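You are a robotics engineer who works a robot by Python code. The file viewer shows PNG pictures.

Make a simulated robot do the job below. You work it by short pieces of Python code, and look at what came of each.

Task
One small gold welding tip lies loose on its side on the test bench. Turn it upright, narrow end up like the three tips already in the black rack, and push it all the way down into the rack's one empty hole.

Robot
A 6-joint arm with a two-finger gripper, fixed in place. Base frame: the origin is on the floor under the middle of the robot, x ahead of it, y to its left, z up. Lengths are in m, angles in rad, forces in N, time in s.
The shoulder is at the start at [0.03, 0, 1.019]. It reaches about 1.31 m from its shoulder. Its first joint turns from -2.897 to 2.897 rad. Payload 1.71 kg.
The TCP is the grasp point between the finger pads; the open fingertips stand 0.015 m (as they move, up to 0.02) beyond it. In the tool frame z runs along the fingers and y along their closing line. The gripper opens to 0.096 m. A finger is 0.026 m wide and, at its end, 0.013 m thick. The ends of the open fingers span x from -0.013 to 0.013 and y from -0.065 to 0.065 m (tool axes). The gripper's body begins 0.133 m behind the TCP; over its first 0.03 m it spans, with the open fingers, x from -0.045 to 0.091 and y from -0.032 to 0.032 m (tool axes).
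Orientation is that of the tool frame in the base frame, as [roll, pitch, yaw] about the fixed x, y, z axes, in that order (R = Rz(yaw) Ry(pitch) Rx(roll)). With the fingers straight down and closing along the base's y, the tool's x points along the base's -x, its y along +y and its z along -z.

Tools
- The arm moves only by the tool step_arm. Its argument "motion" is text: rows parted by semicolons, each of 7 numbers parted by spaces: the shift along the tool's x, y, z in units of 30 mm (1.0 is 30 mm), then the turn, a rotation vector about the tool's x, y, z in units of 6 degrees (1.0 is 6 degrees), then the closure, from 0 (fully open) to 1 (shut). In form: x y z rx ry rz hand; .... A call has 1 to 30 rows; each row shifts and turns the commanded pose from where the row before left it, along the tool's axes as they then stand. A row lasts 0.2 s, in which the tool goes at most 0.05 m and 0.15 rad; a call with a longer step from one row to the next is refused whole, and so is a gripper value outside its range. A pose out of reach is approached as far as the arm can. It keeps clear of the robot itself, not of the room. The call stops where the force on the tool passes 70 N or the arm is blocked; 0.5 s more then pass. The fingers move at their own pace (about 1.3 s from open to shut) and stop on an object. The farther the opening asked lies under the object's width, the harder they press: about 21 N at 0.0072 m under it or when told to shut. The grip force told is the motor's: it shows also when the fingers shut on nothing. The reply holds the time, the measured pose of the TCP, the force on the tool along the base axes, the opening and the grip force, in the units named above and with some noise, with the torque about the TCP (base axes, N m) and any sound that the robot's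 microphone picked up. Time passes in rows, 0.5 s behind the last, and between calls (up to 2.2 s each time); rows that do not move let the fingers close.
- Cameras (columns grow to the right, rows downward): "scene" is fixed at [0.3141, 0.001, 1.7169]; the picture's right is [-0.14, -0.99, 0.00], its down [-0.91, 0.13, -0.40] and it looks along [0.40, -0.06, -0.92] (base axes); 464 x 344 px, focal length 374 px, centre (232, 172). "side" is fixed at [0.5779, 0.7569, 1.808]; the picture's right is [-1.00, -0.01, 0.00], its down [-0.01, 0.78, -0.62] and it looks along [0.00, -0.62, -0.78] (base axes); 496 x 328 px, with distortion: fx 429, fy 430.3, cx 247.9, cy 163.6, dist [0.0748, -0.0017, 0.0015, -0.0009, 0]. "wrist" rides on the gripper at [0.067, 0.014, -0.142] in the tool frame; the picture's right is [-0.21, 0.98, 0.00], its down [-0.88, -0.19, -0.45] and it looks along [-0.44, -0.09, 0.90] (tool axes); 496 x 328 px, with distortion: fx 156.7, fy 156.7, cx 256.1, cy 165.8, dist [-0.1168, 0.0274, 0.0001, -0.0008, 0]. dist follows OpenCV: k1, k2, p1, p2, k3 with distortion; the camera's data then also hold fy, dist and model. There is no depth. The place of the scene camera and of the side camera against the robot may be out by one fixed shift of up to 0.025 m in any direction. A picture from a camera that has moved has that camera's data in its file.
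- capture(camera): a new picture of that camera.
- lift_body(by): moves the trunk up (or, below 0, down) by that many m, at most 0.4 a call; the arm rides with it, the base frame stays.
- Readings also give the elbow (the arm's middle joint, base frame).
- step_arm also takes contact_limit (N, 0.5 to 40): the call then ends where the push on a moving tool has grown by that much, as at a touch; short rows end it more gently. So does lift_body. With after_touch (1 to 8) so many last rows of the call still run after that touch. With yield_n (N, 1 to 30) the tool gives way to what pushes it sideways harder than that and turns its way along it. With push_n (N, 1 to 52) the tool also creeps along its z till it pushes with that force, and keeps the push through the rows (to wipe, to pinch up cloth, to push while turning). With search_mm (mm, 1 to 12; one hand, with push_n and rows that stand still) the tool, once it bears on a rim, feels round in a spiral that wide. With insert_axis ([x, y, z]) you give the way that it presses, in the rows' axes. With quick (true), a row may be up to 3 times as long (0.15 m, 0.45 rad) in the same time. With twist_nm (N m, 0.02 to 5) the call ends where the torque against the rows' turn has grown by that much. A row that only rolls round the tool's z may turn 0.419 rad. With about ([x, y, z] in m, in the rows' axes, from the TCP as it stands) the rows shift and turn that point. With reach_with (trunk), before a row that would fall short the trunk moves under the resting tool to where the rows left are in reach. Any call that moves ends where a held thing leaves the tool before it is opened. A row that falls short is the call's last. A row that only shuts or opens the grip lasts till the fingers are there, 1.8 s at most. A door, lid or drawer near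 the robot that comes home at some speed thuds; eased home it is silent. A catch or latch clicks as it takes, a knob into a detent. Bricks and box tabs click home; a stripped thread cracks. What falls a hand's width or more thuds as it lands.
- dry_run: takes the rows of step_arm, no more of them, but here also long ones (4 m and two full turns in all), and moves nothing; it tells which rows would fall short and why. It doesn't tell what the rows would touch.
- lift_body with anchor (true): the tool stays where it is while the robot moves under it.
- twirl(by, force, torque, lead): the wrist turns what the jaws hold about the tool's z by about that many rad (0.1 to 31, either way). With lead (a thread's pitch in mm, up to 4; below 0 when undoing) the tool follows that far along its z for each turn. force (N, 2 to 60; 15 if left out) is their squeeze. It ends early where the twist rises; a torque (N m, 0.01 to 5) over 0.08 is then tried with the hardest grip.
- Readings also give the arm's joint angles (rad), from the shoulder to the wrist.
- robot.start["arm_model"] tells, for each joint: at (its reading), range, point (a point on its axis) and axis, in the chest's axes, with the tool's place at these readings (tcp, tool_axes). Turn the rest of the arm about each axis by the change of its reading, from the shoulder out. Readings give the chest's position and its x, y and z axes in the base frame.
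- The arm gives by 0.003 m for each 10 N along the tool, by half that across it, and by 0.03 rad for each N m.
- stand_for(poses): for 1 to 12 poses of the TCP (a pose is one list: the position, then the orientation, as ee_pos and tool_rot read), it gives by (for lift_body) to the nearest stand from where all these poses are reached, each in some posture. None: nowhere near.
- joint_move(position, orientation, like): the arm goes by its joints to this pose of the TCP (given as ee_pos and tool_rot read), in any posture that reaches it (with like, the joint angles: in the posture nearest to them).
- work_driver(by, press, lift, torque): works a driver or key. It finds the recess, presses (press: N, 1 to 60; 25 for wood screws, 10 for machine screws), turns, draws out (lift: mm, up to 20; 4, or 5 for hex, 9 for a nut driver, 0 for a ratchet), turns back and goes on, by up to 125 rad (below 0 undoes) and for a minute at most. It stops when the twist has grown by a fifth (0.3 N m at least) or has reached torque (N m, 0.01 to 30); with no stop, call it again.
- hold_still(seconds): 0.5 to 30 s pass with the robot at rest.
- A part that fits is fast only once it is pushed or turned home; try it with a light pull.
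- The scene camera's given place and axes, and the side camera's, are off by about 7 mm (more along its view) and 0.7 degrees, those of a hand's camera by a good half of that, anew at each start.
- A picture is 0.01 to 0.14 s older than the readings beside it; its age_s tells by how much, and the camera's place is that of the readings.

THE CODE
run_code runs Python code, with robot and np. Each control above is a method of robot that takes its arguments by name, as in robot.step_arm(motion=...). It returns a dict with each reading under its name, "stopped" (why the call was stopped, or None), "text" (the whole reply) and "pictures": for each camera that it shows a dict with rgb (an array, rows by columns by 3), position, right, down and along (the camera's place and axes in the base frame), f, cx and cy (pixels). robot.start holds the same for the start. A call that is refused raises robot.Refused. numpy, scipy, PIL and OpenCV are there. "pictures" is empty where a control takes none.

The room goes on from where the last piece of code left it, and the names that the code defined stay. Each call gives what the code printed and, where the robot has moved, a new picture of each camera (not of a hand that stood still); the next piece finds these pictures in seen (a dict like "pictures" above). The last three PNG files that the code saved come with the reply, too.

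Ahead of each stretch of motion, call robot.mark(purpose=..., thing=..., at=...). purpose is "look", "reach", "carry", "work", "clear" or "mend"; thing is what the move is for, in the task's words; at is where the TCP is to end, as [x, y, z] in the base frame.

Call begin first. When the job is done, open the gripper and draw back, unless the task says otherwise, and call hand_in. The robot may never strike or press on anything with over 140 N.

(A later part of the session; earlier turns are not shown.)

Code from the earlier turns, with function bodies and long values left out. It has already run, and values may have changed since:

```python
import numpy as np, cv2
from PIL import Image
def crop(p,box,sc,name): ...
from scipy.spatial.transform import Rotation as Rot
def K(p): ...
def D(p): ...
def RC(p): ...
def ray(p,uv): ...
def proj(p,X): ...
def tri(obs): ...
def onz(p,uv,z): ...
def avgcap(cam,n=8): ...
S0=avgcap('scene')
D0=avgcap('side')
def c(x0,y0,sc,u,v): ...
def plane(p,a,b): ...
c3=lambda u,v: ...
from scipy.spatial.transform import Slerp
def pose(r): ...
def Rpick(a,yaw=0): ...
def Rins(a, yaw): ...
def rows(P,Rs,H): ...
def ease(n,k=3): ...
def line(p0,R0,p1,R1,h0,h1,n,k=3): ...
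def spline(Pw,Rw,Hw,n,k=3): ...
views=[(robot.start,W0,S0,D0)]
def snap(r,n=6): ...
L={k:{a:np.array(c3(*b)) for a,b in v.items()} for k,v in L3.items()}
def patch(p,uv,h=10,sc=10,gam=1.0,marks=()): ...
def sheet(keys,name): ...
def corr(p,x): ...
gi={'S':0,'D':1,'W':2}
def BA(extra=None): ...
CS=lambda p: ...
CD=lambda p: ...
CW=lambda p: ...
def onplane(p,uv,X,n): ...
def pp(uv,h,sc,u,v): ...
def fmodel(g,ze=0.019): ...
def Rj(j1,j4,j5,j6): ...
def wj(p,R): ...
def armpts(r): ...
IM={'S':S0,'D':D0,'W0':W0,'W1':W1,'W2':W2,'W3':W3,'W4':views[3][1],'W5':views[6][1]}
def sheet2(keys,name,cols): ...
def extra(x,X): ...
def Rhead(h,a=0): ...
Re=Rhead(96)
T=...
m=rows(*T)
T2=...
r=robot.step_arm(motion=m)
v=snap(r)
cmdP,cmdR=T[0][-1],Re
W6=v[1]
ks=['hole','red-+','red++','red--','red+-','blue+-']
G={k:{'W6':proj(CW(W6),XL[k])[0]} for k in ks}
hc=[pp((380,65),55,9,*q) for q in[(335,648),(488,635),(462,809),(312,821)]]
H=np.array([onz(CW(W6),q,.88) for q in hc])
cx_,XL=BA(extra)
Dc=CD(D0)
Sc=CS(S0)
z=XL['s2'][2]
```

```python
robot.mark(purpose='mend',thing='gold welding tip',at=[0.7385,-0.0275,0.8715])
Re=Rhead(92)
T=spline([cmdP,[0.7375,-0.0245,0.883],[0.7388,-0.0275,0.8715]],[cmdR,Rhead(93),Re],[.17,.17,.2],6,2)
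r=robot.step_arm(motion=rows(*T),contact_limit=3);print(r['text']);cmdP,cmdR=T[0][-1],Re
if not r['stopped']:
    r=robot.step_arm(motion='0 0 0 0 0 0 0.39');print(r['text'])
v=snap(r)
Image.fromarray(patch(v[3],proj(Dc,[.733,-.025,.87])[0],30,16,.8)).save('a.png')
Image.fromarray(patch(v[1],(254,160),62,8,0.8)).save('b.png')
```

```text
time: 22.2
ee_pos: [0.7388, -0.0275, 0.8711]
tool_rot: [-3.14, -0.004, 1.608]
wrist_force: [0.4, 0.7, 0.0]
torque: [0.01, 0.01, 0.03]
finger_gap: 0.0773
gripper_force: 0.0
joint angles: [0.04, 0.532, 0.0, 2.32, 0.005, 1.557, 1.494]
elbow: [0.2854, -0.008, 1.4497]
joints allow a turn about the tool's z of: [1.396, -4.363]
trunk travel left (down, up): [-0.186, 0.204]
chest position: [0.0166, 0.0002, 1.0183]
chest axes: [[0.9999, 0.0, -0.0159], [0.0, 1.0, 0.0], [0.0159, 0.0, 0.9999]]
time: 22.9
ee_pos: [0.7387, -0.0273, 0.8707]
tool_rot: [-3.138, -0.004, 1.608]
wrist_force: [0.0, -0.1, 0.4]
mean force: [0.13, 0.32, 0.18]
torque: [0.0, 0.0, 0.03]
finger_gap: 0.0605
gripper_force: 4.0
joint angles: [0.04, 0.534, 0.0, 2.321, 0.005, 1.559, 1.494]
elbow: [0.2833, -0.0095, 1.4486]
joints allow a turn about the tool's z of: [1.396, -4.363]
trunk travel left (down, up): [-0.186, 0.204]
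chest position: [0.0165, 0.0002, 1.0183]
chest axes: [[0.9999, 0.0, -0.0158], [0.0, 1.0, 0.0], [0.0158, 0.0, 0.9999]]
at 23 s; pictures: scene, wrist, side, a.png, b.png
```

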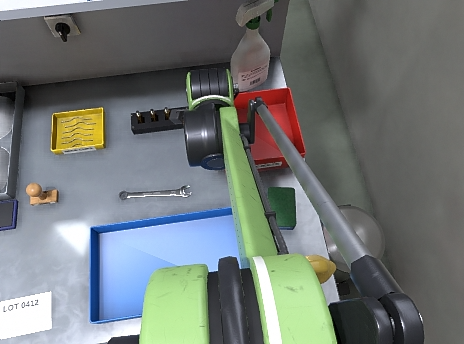

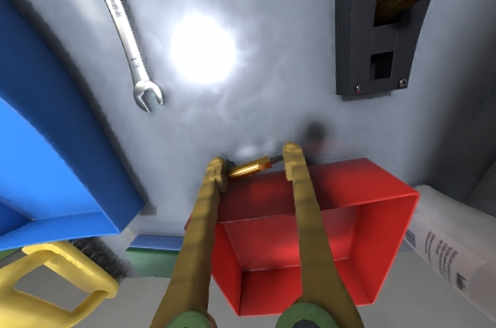

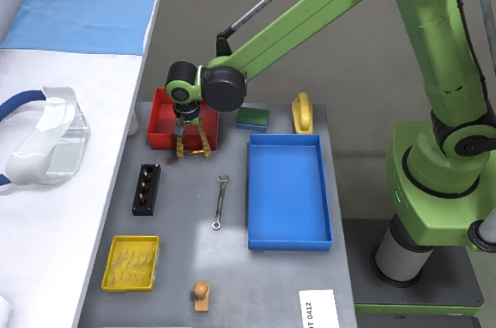

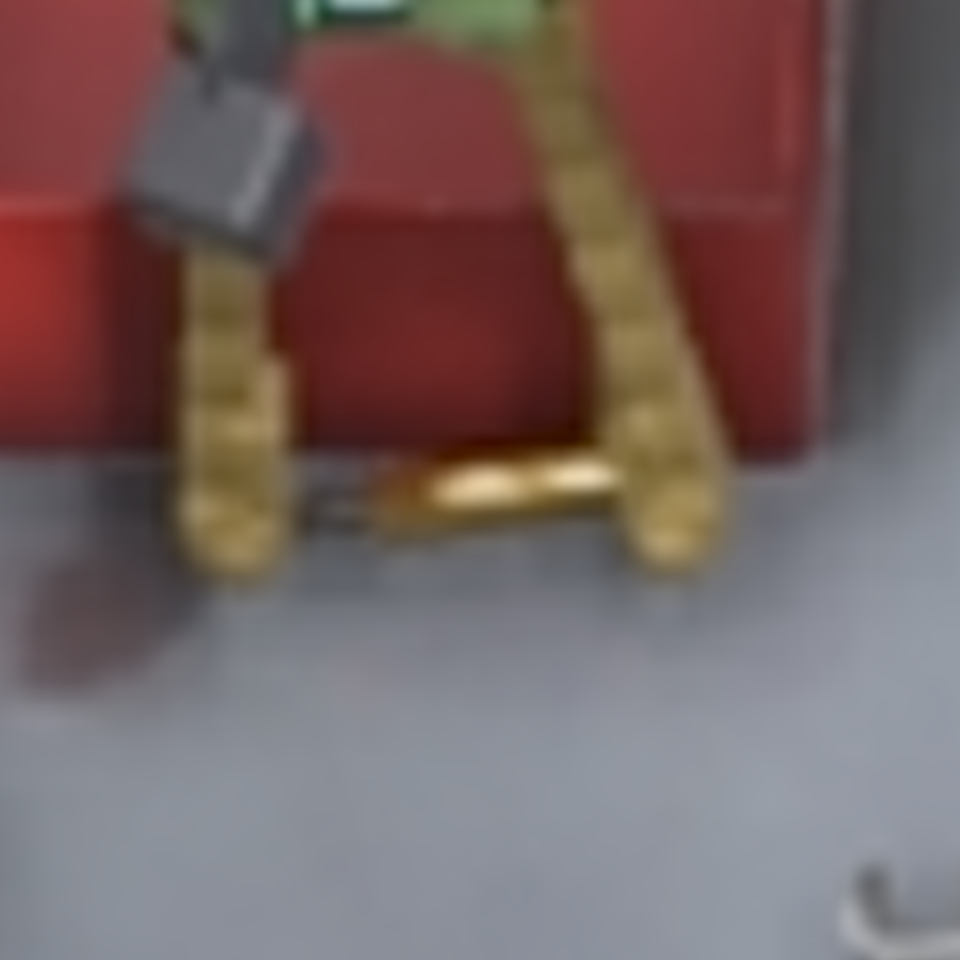

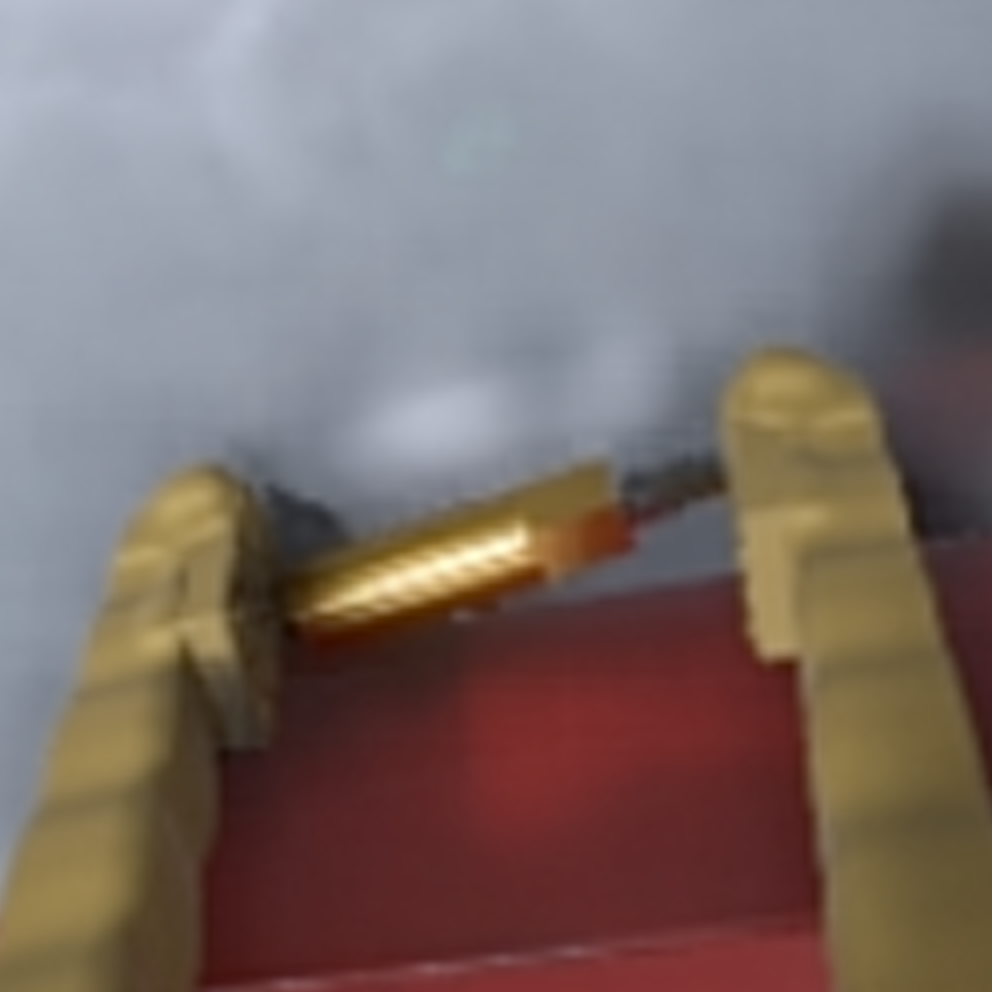

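```python
robot.mark(purpose='mend',thing='gold welding tip',at=[0.7388,0.016,0.8715])
T=line(cmdP,cmdR,cmdP+[0,0.0435,0],Rhead(97),.39,.39,6,2)
r=robot.step_arm(motion=rows(*T));print(r['text']);cmdP,cmdR=T[0][-1],T[1][-1]
v=snap(r)
Image.fromarray(patch(v[3],(192,165),30,16,.8)).save('a.png')
Image.fromarray(patch(v[1],(254,160),62,8,0.8)).save('b.png')
```

```text
time: 24.4
ee_pos: [0.7389, 0.0149, 0.8711]
tool_rot: [-3.139, 0.004, 1.692]
wrist_force: [0.0, 0.6, 0.8]
torque: [-0.03, 0.02, -0.02]
finger_gap: 0.0605
gripper_force: 3.7
joint angles: [-0.024, 0.534, 0.0, 2.32, -0.003, 1.557, 1.473]
elbow: [0.284, 0.0071, 1.4494]
joints allow a turn about the tool's z of: [1.396, -4.363]
trunk travel left (down, up): [-0.186, 0.204]
chest position: [0.0165, 0.0003, 1.0183]
chest axes: [[0.9999, 0.0, -0.0159], [0.0, 1.0, -0.0001], [0.0159, 0.0001, 0.9999]]
at 24 s; pictures: scene, wrist, side, a.png, b.png
```

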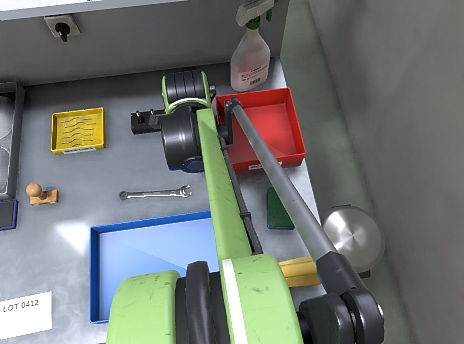

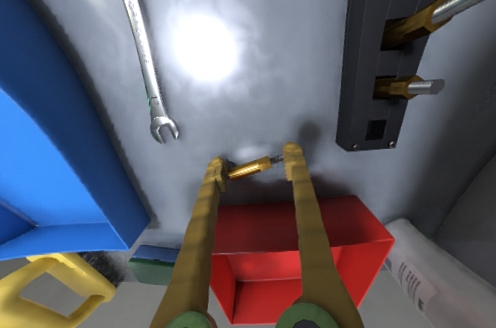

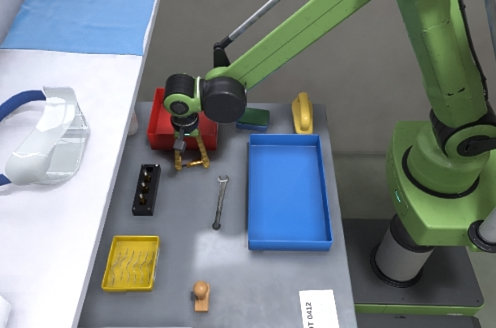

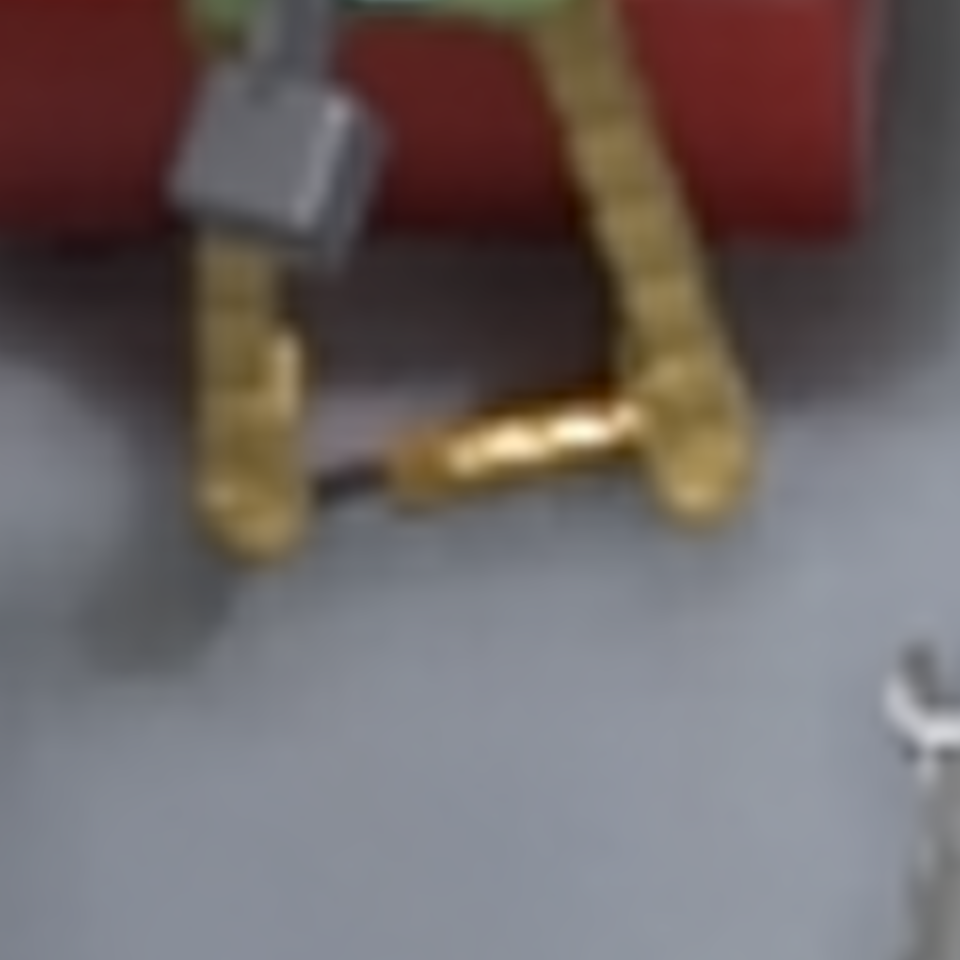

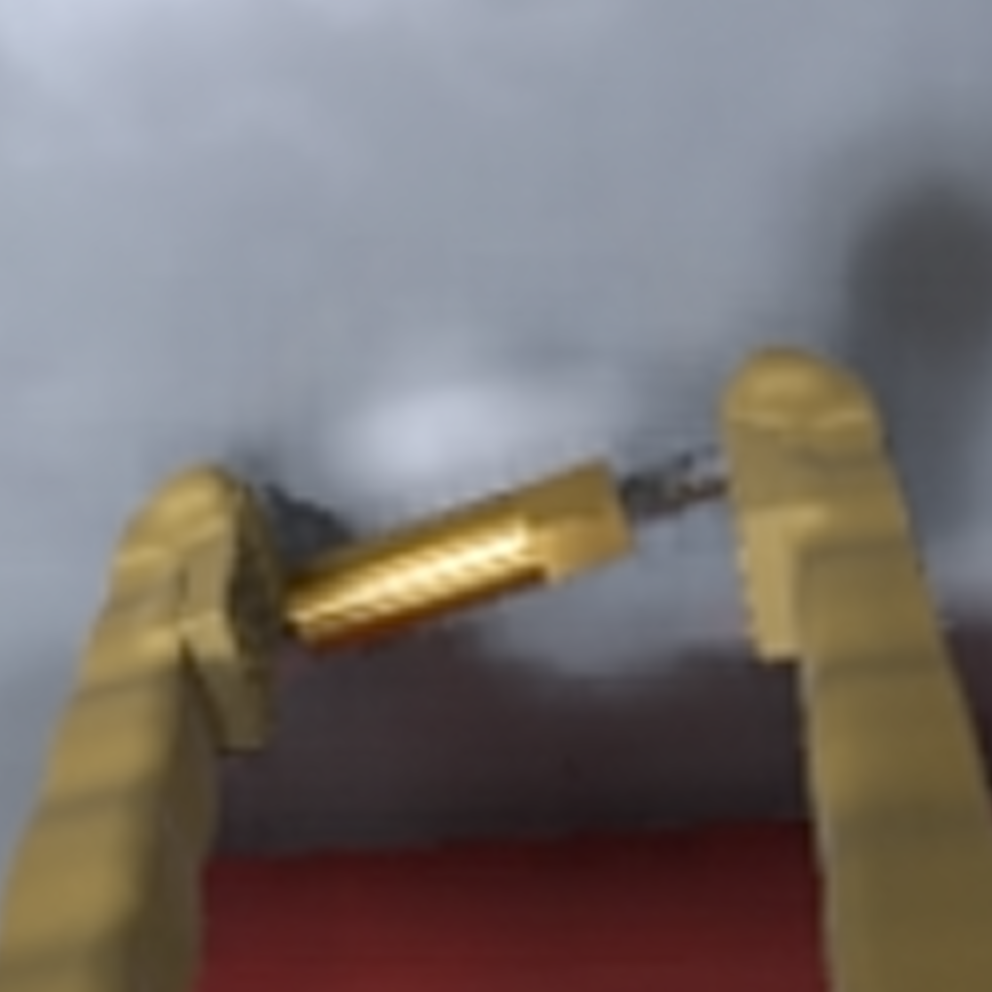

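```python
vf=v;W7=v[1];IM['W7']=W7
from scipy.ndimage import map_coordinates
def ortho(p,X0,ex,ey,w,h,res=0.0001,gam=.7):
    xs=np.arange(-w/2,w/2,res);ys=np.arange(-h/2,h/2,res)
    g=np.array(X0)+xs[None,:,None]*np.array(ex)+ys[:,None,None]*np.array(ey)
    uv=proj(p,g.reshape(-1,3)).reshape(len(ys),len(xs),2).astype(np.float32)
    im=cv2.remap(np.asarray(p['rgb'],np.float32),uv[...,0],uv[...,1],cv2.INTER_CUBIC).clip(0,255)
    im=(255*(im/255)**gam).astype(np.uint8);st=int(round(.005/res))
    for dy in(0,1):
        for dx in(0,1): im[(len(ys)//2)%st+dy::st,(len(xs)//2)%st+dx::st]=(255,0,255)
    return im
h=np.radians(15);ex=np.array([np.cos(h),np.sin(h),0]);ey=np.array([np.sin(h),-np.cos(h),0])
Image.fromarray(ortho(CW(W7),[.739,.011,.858],ex,ey,.11,.05)).save('a.png')
Image.fromarray(ortho(CW(W7),[.8495,.044,.8755],[1,0,0],[0,-1,0],.08,.11,gam=.55)).save('b.png')
Image.fromarray(patch(W7,(400,85),65,8,0.6)).save('c.png')
```

```text
at 24 s; pictures: a.png, b.png, c.png
```

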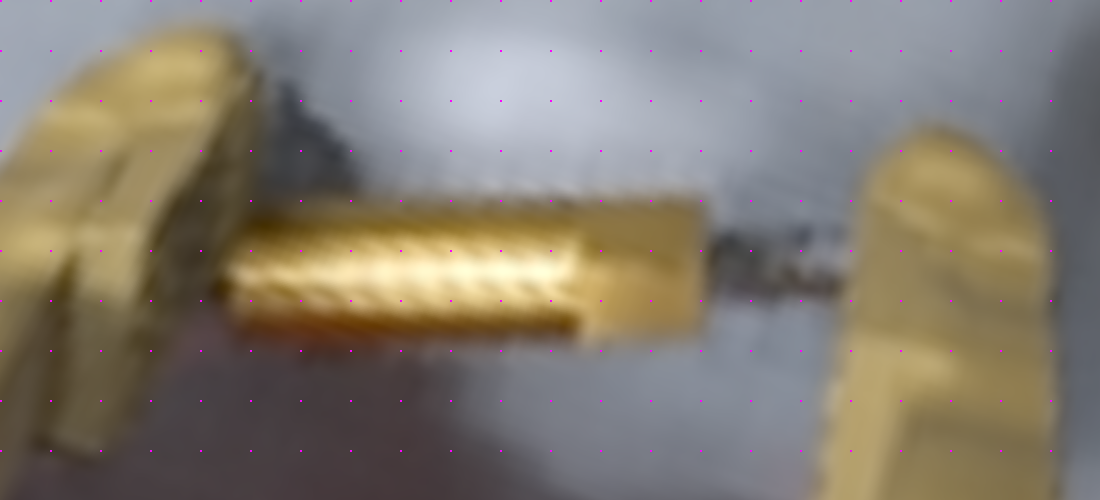

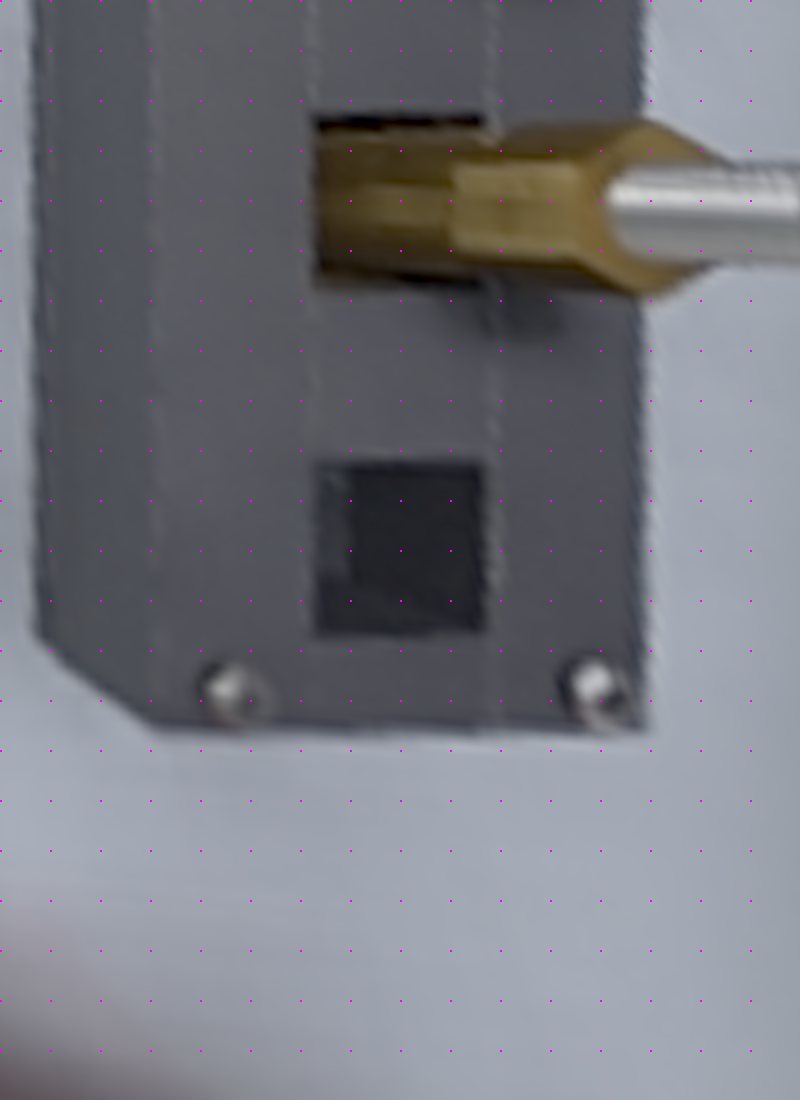

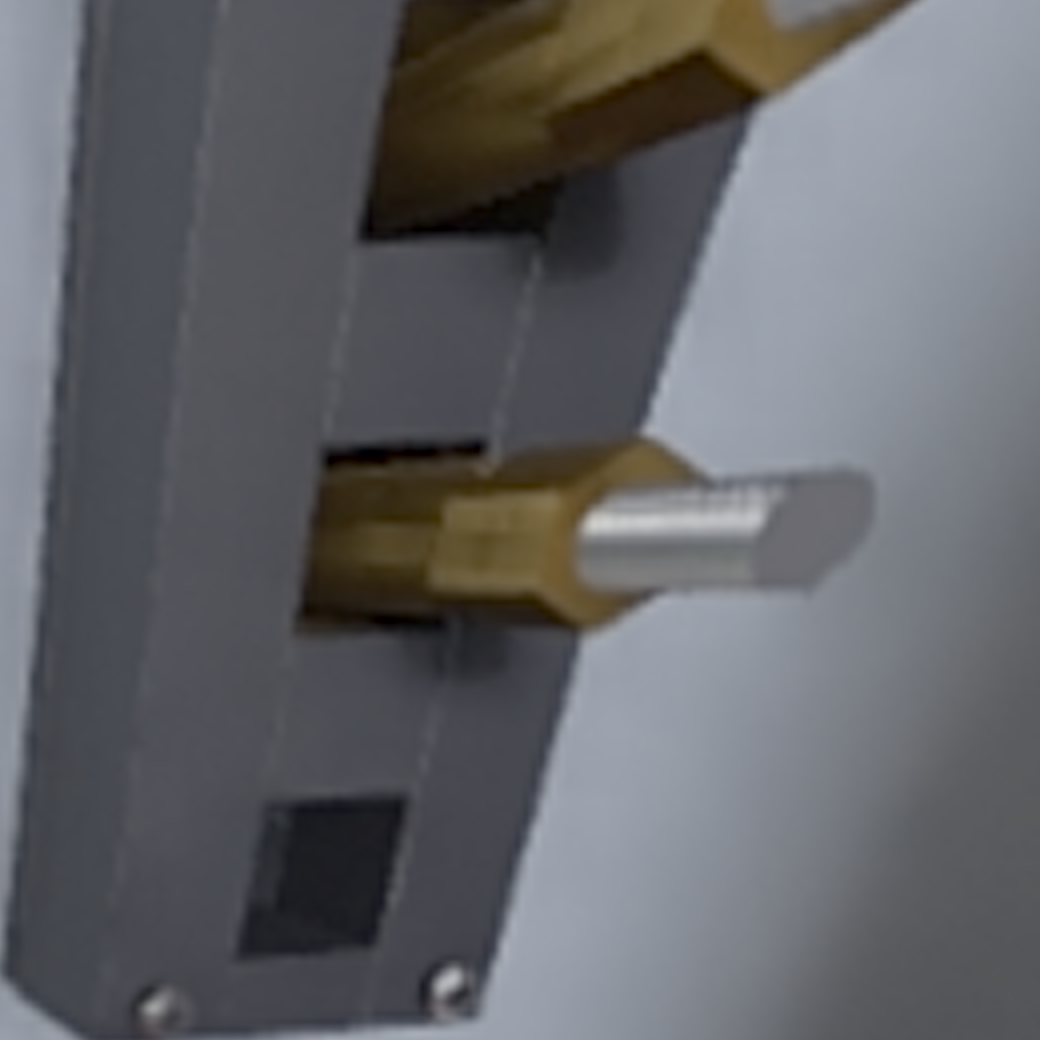

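```python
b3=np.array([.739,.011,.858])-0.032*ex+0.0022*ey
pg2=b3+0.0245*ex;pg2[2]=0.888;R2g=Rhead(15,20);print(b3,pg2)
n=13;t=ease(n,2);sl=Slerp([0,1],Rot.concatenate([cmdR,R2g]))
P=[cmdP,cmdP,cmdP+[0,0,.008],cmdP+[0,0,.019]];Rs=[cmdR]*4;Hh=[.39,.26,.26,.26]
for u in t[1:]:
    q=cmdP+(pg2-cmdP)*u;q[2]=0.8905+(pg2[2]-.8905)*u+0.012*np.sin(np.pi*u**0.7);P.append(q);Rs.append(sl(u));Hh.append(float(np.interp(u,[0,.1,.75,1],[.26,.26,.70,.70])))
m=rows(P,Rs,Hh);t_=robot.dry_run(motion=m)['text'];print(t_,max((Rs[i].inv()*Rs[i+1]).magnitude() for i in range(len(P)-1)))
if t_.startswith('every'):
    robot.mark(purpose='mend',thing='gold welding tip',at=list(pg2))
    r=robot.step_arm(motion=m);print(r['text']);v=snap(r);cmdP,cmdR=P[-1],Rs[-1]
    Image.fromarray(ortho(CW(v[1]),[.739,.011,.858],ex,ey,.11,.08)).save('a.png')
    Image.fromarray(patch(v[1],(254,160),45,11,0.8)).save('b.png')
    Image.fromarray(patch(v[3],(192,165),30,16,.8)).save('c.png')
```

```text
[0.7087 0.0006 0.858 ] [0.7323 0.0069 0.888 ]
every row is in reach 0.1332527800019456
time: 28.4
ee_pos: [0.7333, 0.0077, 0.8883]
tool_rot: [-3.141, 0.357, 0.262]
wrist_force: [-1.0, -1.0, -0.3]
torque: [-0.02, 0.02, 0.0]
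finger_gap: 0.0288
gripper_force: 0.0
joint angles: [-0.04, 0.651, 0.0, 2.22, -0.082, 1.902, 2.906]
elbow: [0.3339, 0.0122, 1.4144]
joints allow a turn about the tool's z of: [0.0, -5.76]
trunk travel left (down, up): [-0.186, 0.204]
chest position: [0.0167, 0.0002, 1.0183]
chest axes: [[0.9999, 0.0, -0.016], [0.0, 1.0, 0.0], [0.016, 0.0, 0.9999]]
at 28 s; pictures: scene, wrist, side, a.png, b.png, c.png
```

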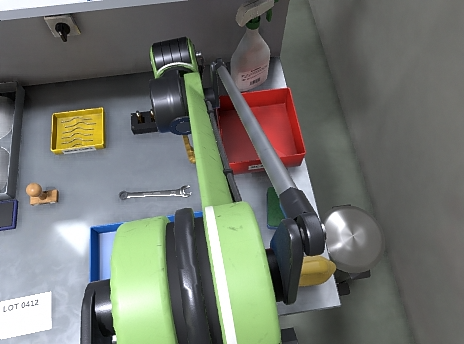

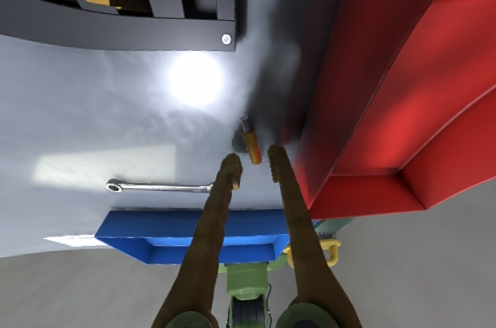

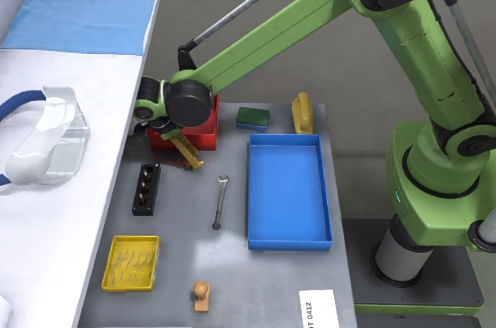

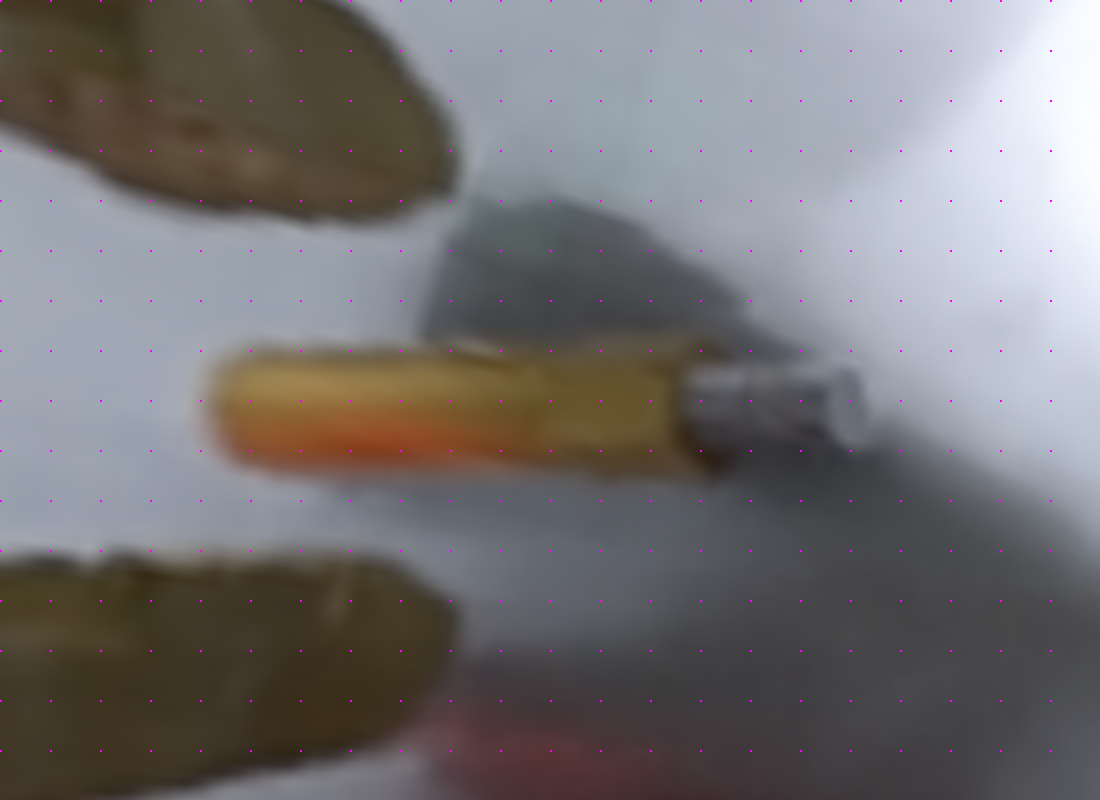

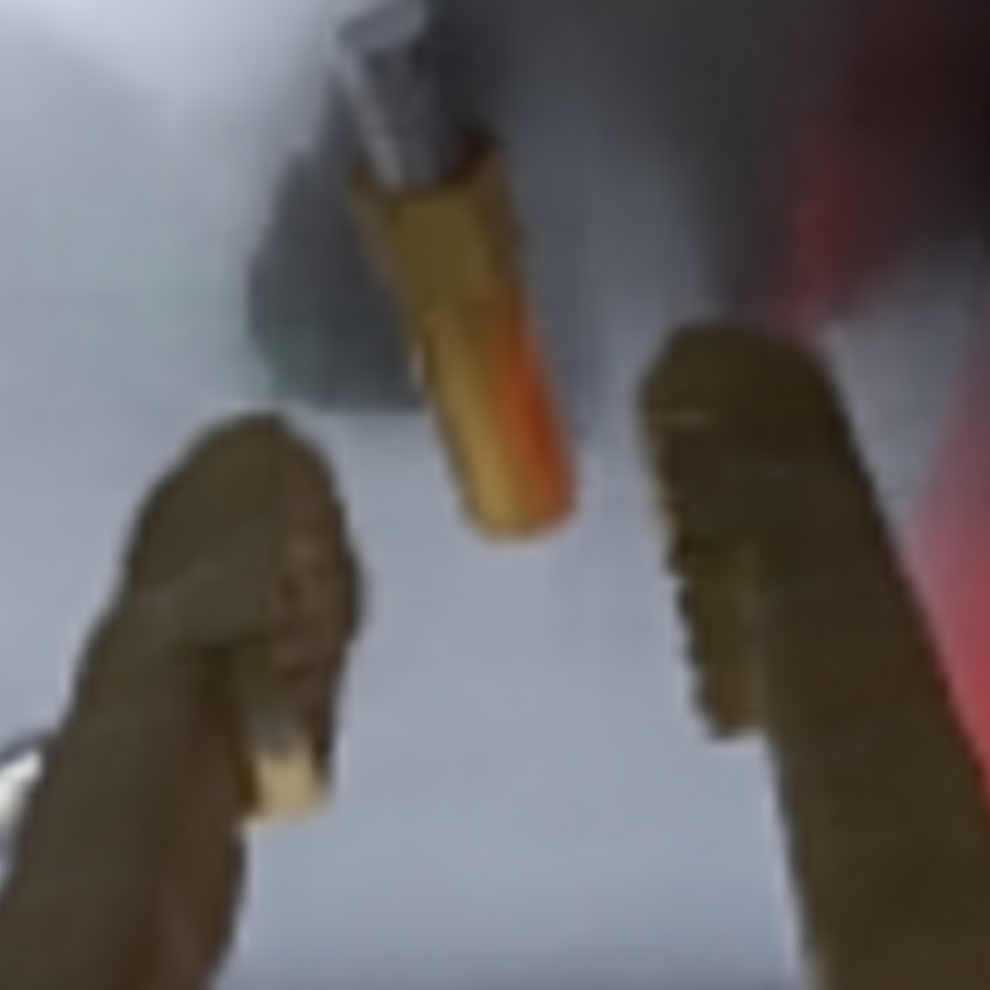

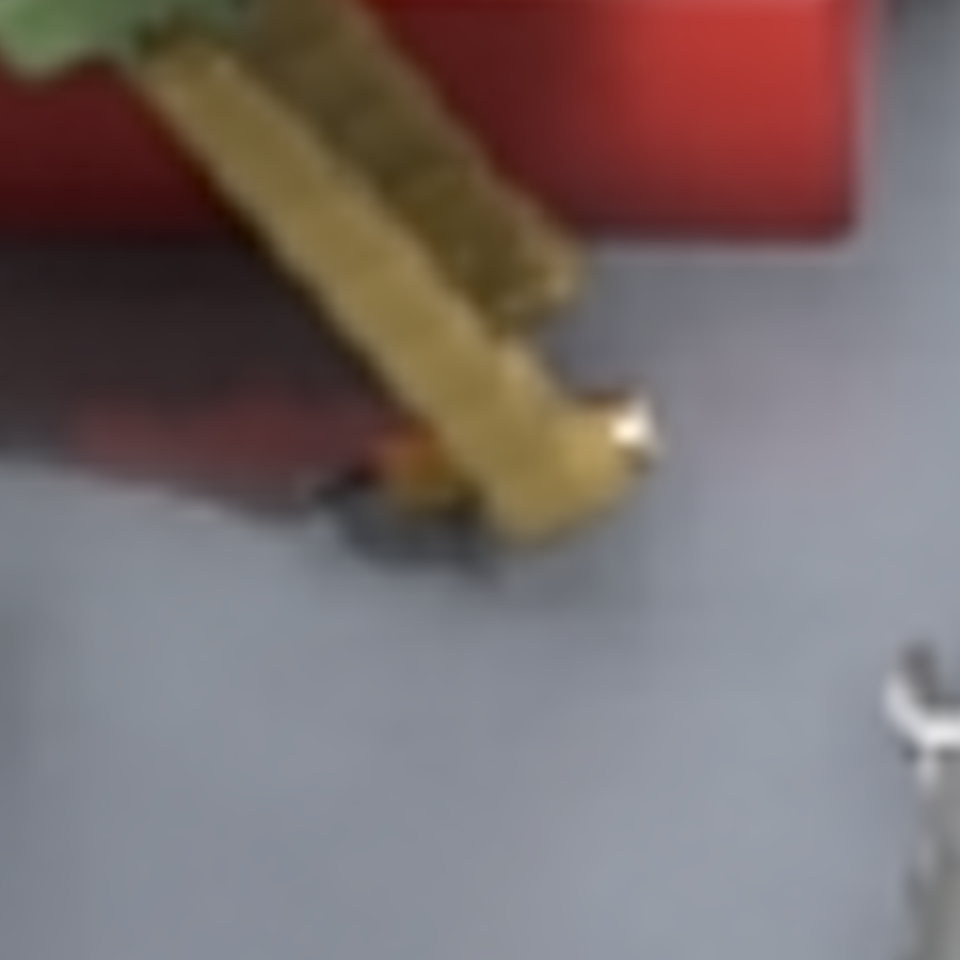

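```python
robot.mark(purpose='reach',thing='gold welding tip',at=[cmdP[0],cmdP[1],0.872])
xy=cmdP[:2]-0.0005*ey[:2]
P=[cmdP]+[np.r_[xy,z] for z in(0.883,0.878,0.875,0.8735,0.872,0.871,0.870,0.869,0.868,0.867)]
r=robot.step_arm(motion=rows(P,[cmdR]*len(P),[.7,.72,.75]+[.78]*8),contact_limit=3);print(r['text'])
if r['stopped'] and r['ee_pos'][2]<0.8745:
    r=robot.step_arm(motion='0 0 0 0 0 0 0.9');print(r['text'])
v=snap(r,4)
Image.fromarray(patch(v[1],(254,160),45,11,0.7)).save('b.png')
Image.fromarray(patch(v[3],(192,165),30,16,.8)).save('c.png')
```

```text
time: 30.5
ee_pos: [0.7319, 0.007, 0.8714]
tool_rot: [3.14, 0.352, 0.263]
wrist_force: [0.3, -0.7, 2.6]
torque: [0.02, -0.04, -0.02]
finger_gap: 0.0206
gripper_force: 0.0
joint angles: [-0.038, 0.67, 0.0, 2.25, -0.082, 1.897, 2.906]
elbow: [0.3385, 0.0117, 1.4088]
joints allow a turn about the tool's z of: [0.0, -5.76]
trunk travel left (down, up): [-0.186, 0.204]
chest position: [0.0165, 0.0002, 1.0183]
chest axes: [[0.9999, 0.0, -0.0158], [0.0, 1.0, 0.0], [0.0158, 0.0, 0.9999]]
stopped in row 8: the force on the tool changed by as much as was asked; the commanded pose now lies on the row's line, as far along as the tool got
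time: 31.2
ee_pos: [0.7316, 0.0074, 0.8714]
tool_rot: [-3.141, 0.353, 0.26]
wrist_force: [0.0, 0.1, 0.4]
mean force: [0.23, 0.35, 1.22]
torque: [0.01, -0.04, 0.04]
finger_gap: 0.0135
gripper_force: 8.1
joint angles: [-0.04, 0.67, 0.0, 2.25, -0.082, 1.899, 2.906]
elbow: [0.3385, 0.0117, 1.4088]
joints allow a turn about the tool's z of: [0.0, -5.76]
trunk travel left (down, up): [-0.186, 0.204]
chest position: [0.0165, 0.0002, 1.0183]
chest axes: [[0.9999, 0.0, -0.0158], [0.0, 1.0, 0.0], [0.0158, 0.0, 0.9999]]
at 31 s; pictures: scene, wrist, side, b.png, c.png
```

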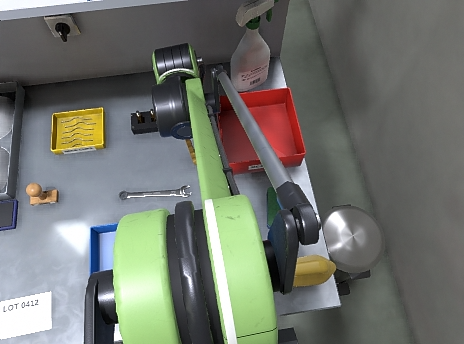

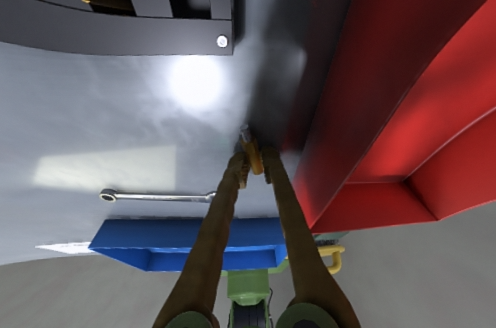

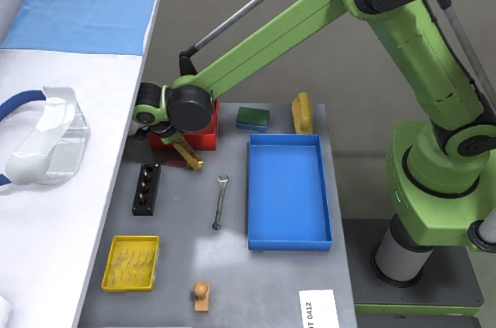

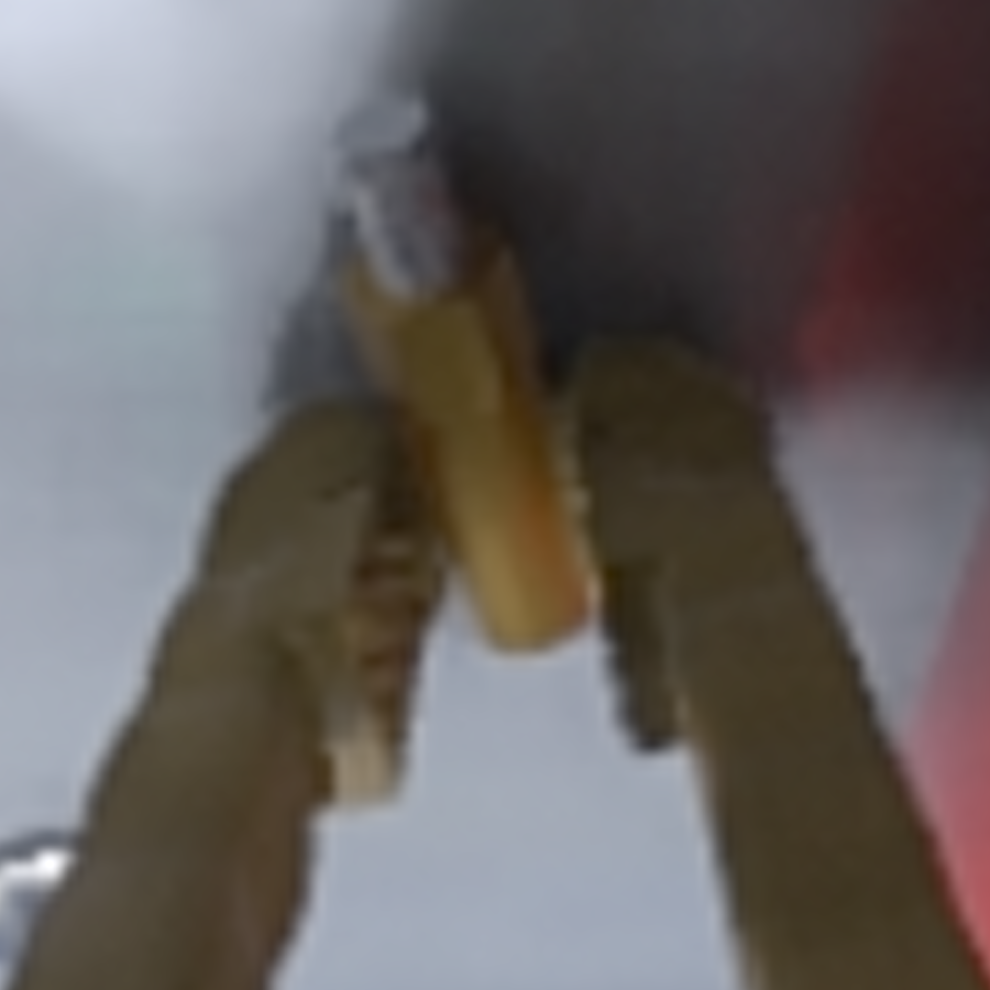

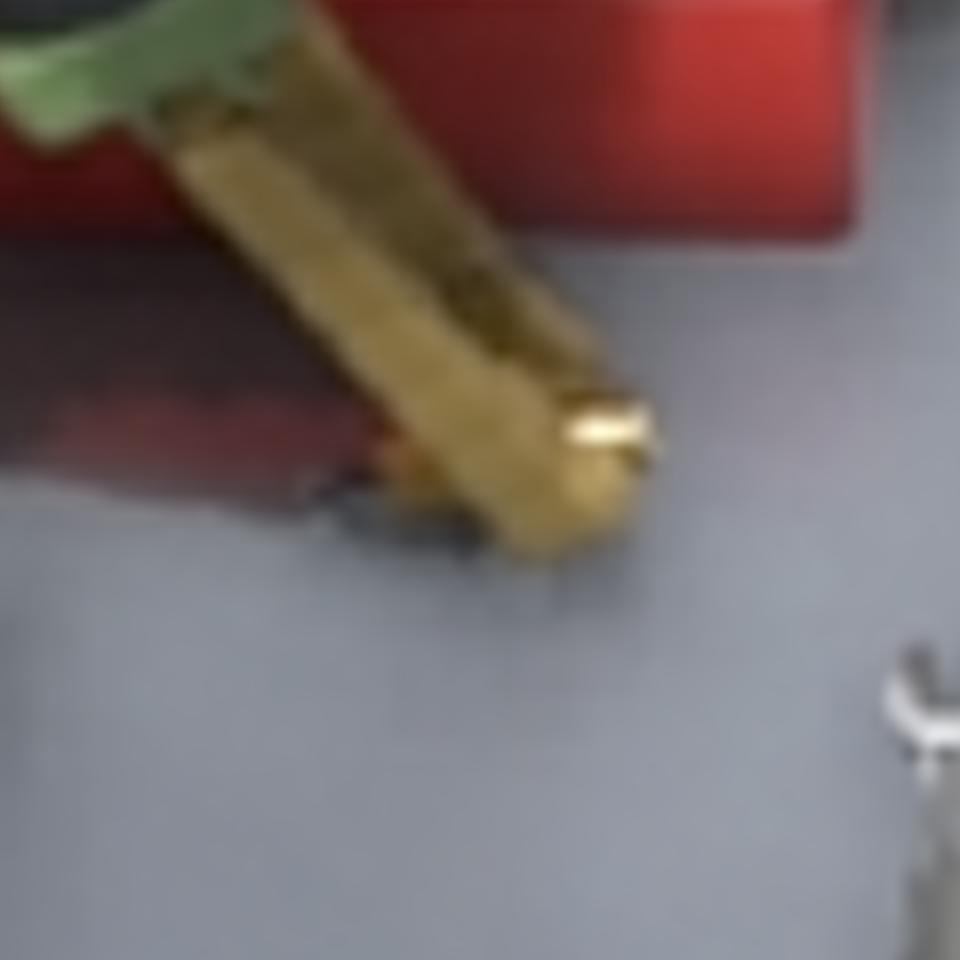

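```python
vg=v;pg,Rg=pose(r);Rg=Rhead(15,20.1)
bw=b3-0.0005*ey;base_t=Rg.inv().apply(bw-pg);base_t[1]=0;print(base_t)
hole=np.array([0.8497,0.0438,0.8755]);Ri=Rins(20.1,15)
pe=hole+[0,0,0.011]-Ri.apply(base_t);print(pe,Ri.apply(Rg.inv().apply(ex)))
n=16;t=ease(n,2);sl=Slerp([0,1],Rot.concatenate([cmdR,Ri]))
ctrl=np.array([pg,pg+[0.005,0.002,0.06],pe+[-0.035,-0.012,0.02],pe])
P=[sum(b*q for b,q in zip([(1-u)**3,3*u*(1-u)**2,3*u*u*(1-u),u**3],ctrl)) for u in t]
tr=np.r_[0,ease(n-1,2)];Rs=[sl(u) for u in tr]
for p,R in list(zip(P,Rs))[::2]:print(p,p+R.apply(base_t),wj(p,R))
m=rows(P,Rs,[.9]*(n+1));t_=robot.dry_run(motion=m)['text'];print(t_)
if t_.startswith('every'):
    robot.mark(purpose='carry',thing='gold welding tip',at=list(pe))
    r=robot.step_arm(motion=m);print(r['text']);v=snap(r,4);cmdP,cmdR=P[-1],Rs[-1]
    Image.fromarray(patch(v[3],proj(Dc,hole+[0,0,.02])[0],25,18,.7)).save('a.png')
    Image.fromarray(patch(v[1],(254,160),45,11,0.7)).save('b.png')
    Image.fromarray(patch(v[2],proj(Sc,hole+[0,0,.02])[0],25,18,.7)).save('c.png')
```

```text
[-0.0179  0.      0.0208]
[0.8368 0.0403 0.9104] [ 0. -0.  1.]
[0.7316 0.0074 0.8714] [0.7085 0.0012 0.858 ] (array([0.8149, 0.0297, 1.1082]), array([-0.0378, -0.0807,  1.9108,  2.9038]))
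[0.7336 0.0081 0.8833] [0.711  0.002  0.8689] (array([0.8075, 0.0279, 1.1234]), array([-0.0359, -0.0713,  1.8715,  2.9048]))
[0.7422 0.0108 0.902 ] [0.7229 0.0056 0.8832] (array([0.7684, 0.0178, 1.1525]), array([-0.0241, -0.0254,  1.6754,  2.9026]))
[0.7559 0.0149 0.9143] [0.7414 0.0111 0.8913] (array([0.7234, 0.0062, 1.164 ]), array([-0.009 ,  0.0336,  1.4414,  2.8866]))
[0.7729 0.0201 0.9209] [0.7642 0.0178 0.895 ] (array([ 0.6837, -0.0038,  1.1554]), array([0.0058, 0.1037, 1.2097, 2.8551]))
[0.7918 0.0259 0.9227] [0.7894 0.0253 0.8954] (array([ 0.6511, -0.0118,  1.1283]), array([0.019 , 0.1939, 0.9818, 2.8018]))
[0.811  0.0319 0.9202] [0.8149 0.0329 0.8931] (array([ 0.6269, -0.0174,  1.0851]), array([0.0292, 0.3204, 0.7603, 2.7121]))
[0.8288 0.0377 0.9144] [0.8389 0.0404 0.889 ] (array([ 0.612 , -0.0204,  1.0289]), array([0.0351, 0.5209, 0.5512, 2.5488]))
[0.8368 0.0403 0.9104] [0.8497 0.0438 0.8865] (array([ 0.6082, -0.0209,  0.997 ]), array([0.0362, 0.6761, 0.4562, 2.4123]))
every row is in reach
time: 34.8
ee_pos: [0.8385, 0.041, 0.9094]
tool_rot: [-3.14, -1.216, 0.26]
wrist_force: [-0.1, 0.7, -0.8]
torque: [0.02, 0.0, 0.03]
finger_gap: 0.0135
gripper_force: 7.4
joint angles: [0.037, 0.602, 0.0, 2.738, 0.691, 0.447, 2.395]
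elbow: [0.3133, -0.0094, 1.4317]
joints allow a turn about the tool's z of: [0.524, -5.411]
trunk travel left (down, up): [-0.186, 0.204]
chest position: [0.0165, 0.0001, 1.0183]
chest axes: [[0.9999, 0.0, -0.0158], [0.0, 1.0, 0.0], [0.0158, 0.0, 0.9999]]
at 35 s; pictures: scene, wrist, side, a.png, b.png, c.png
```

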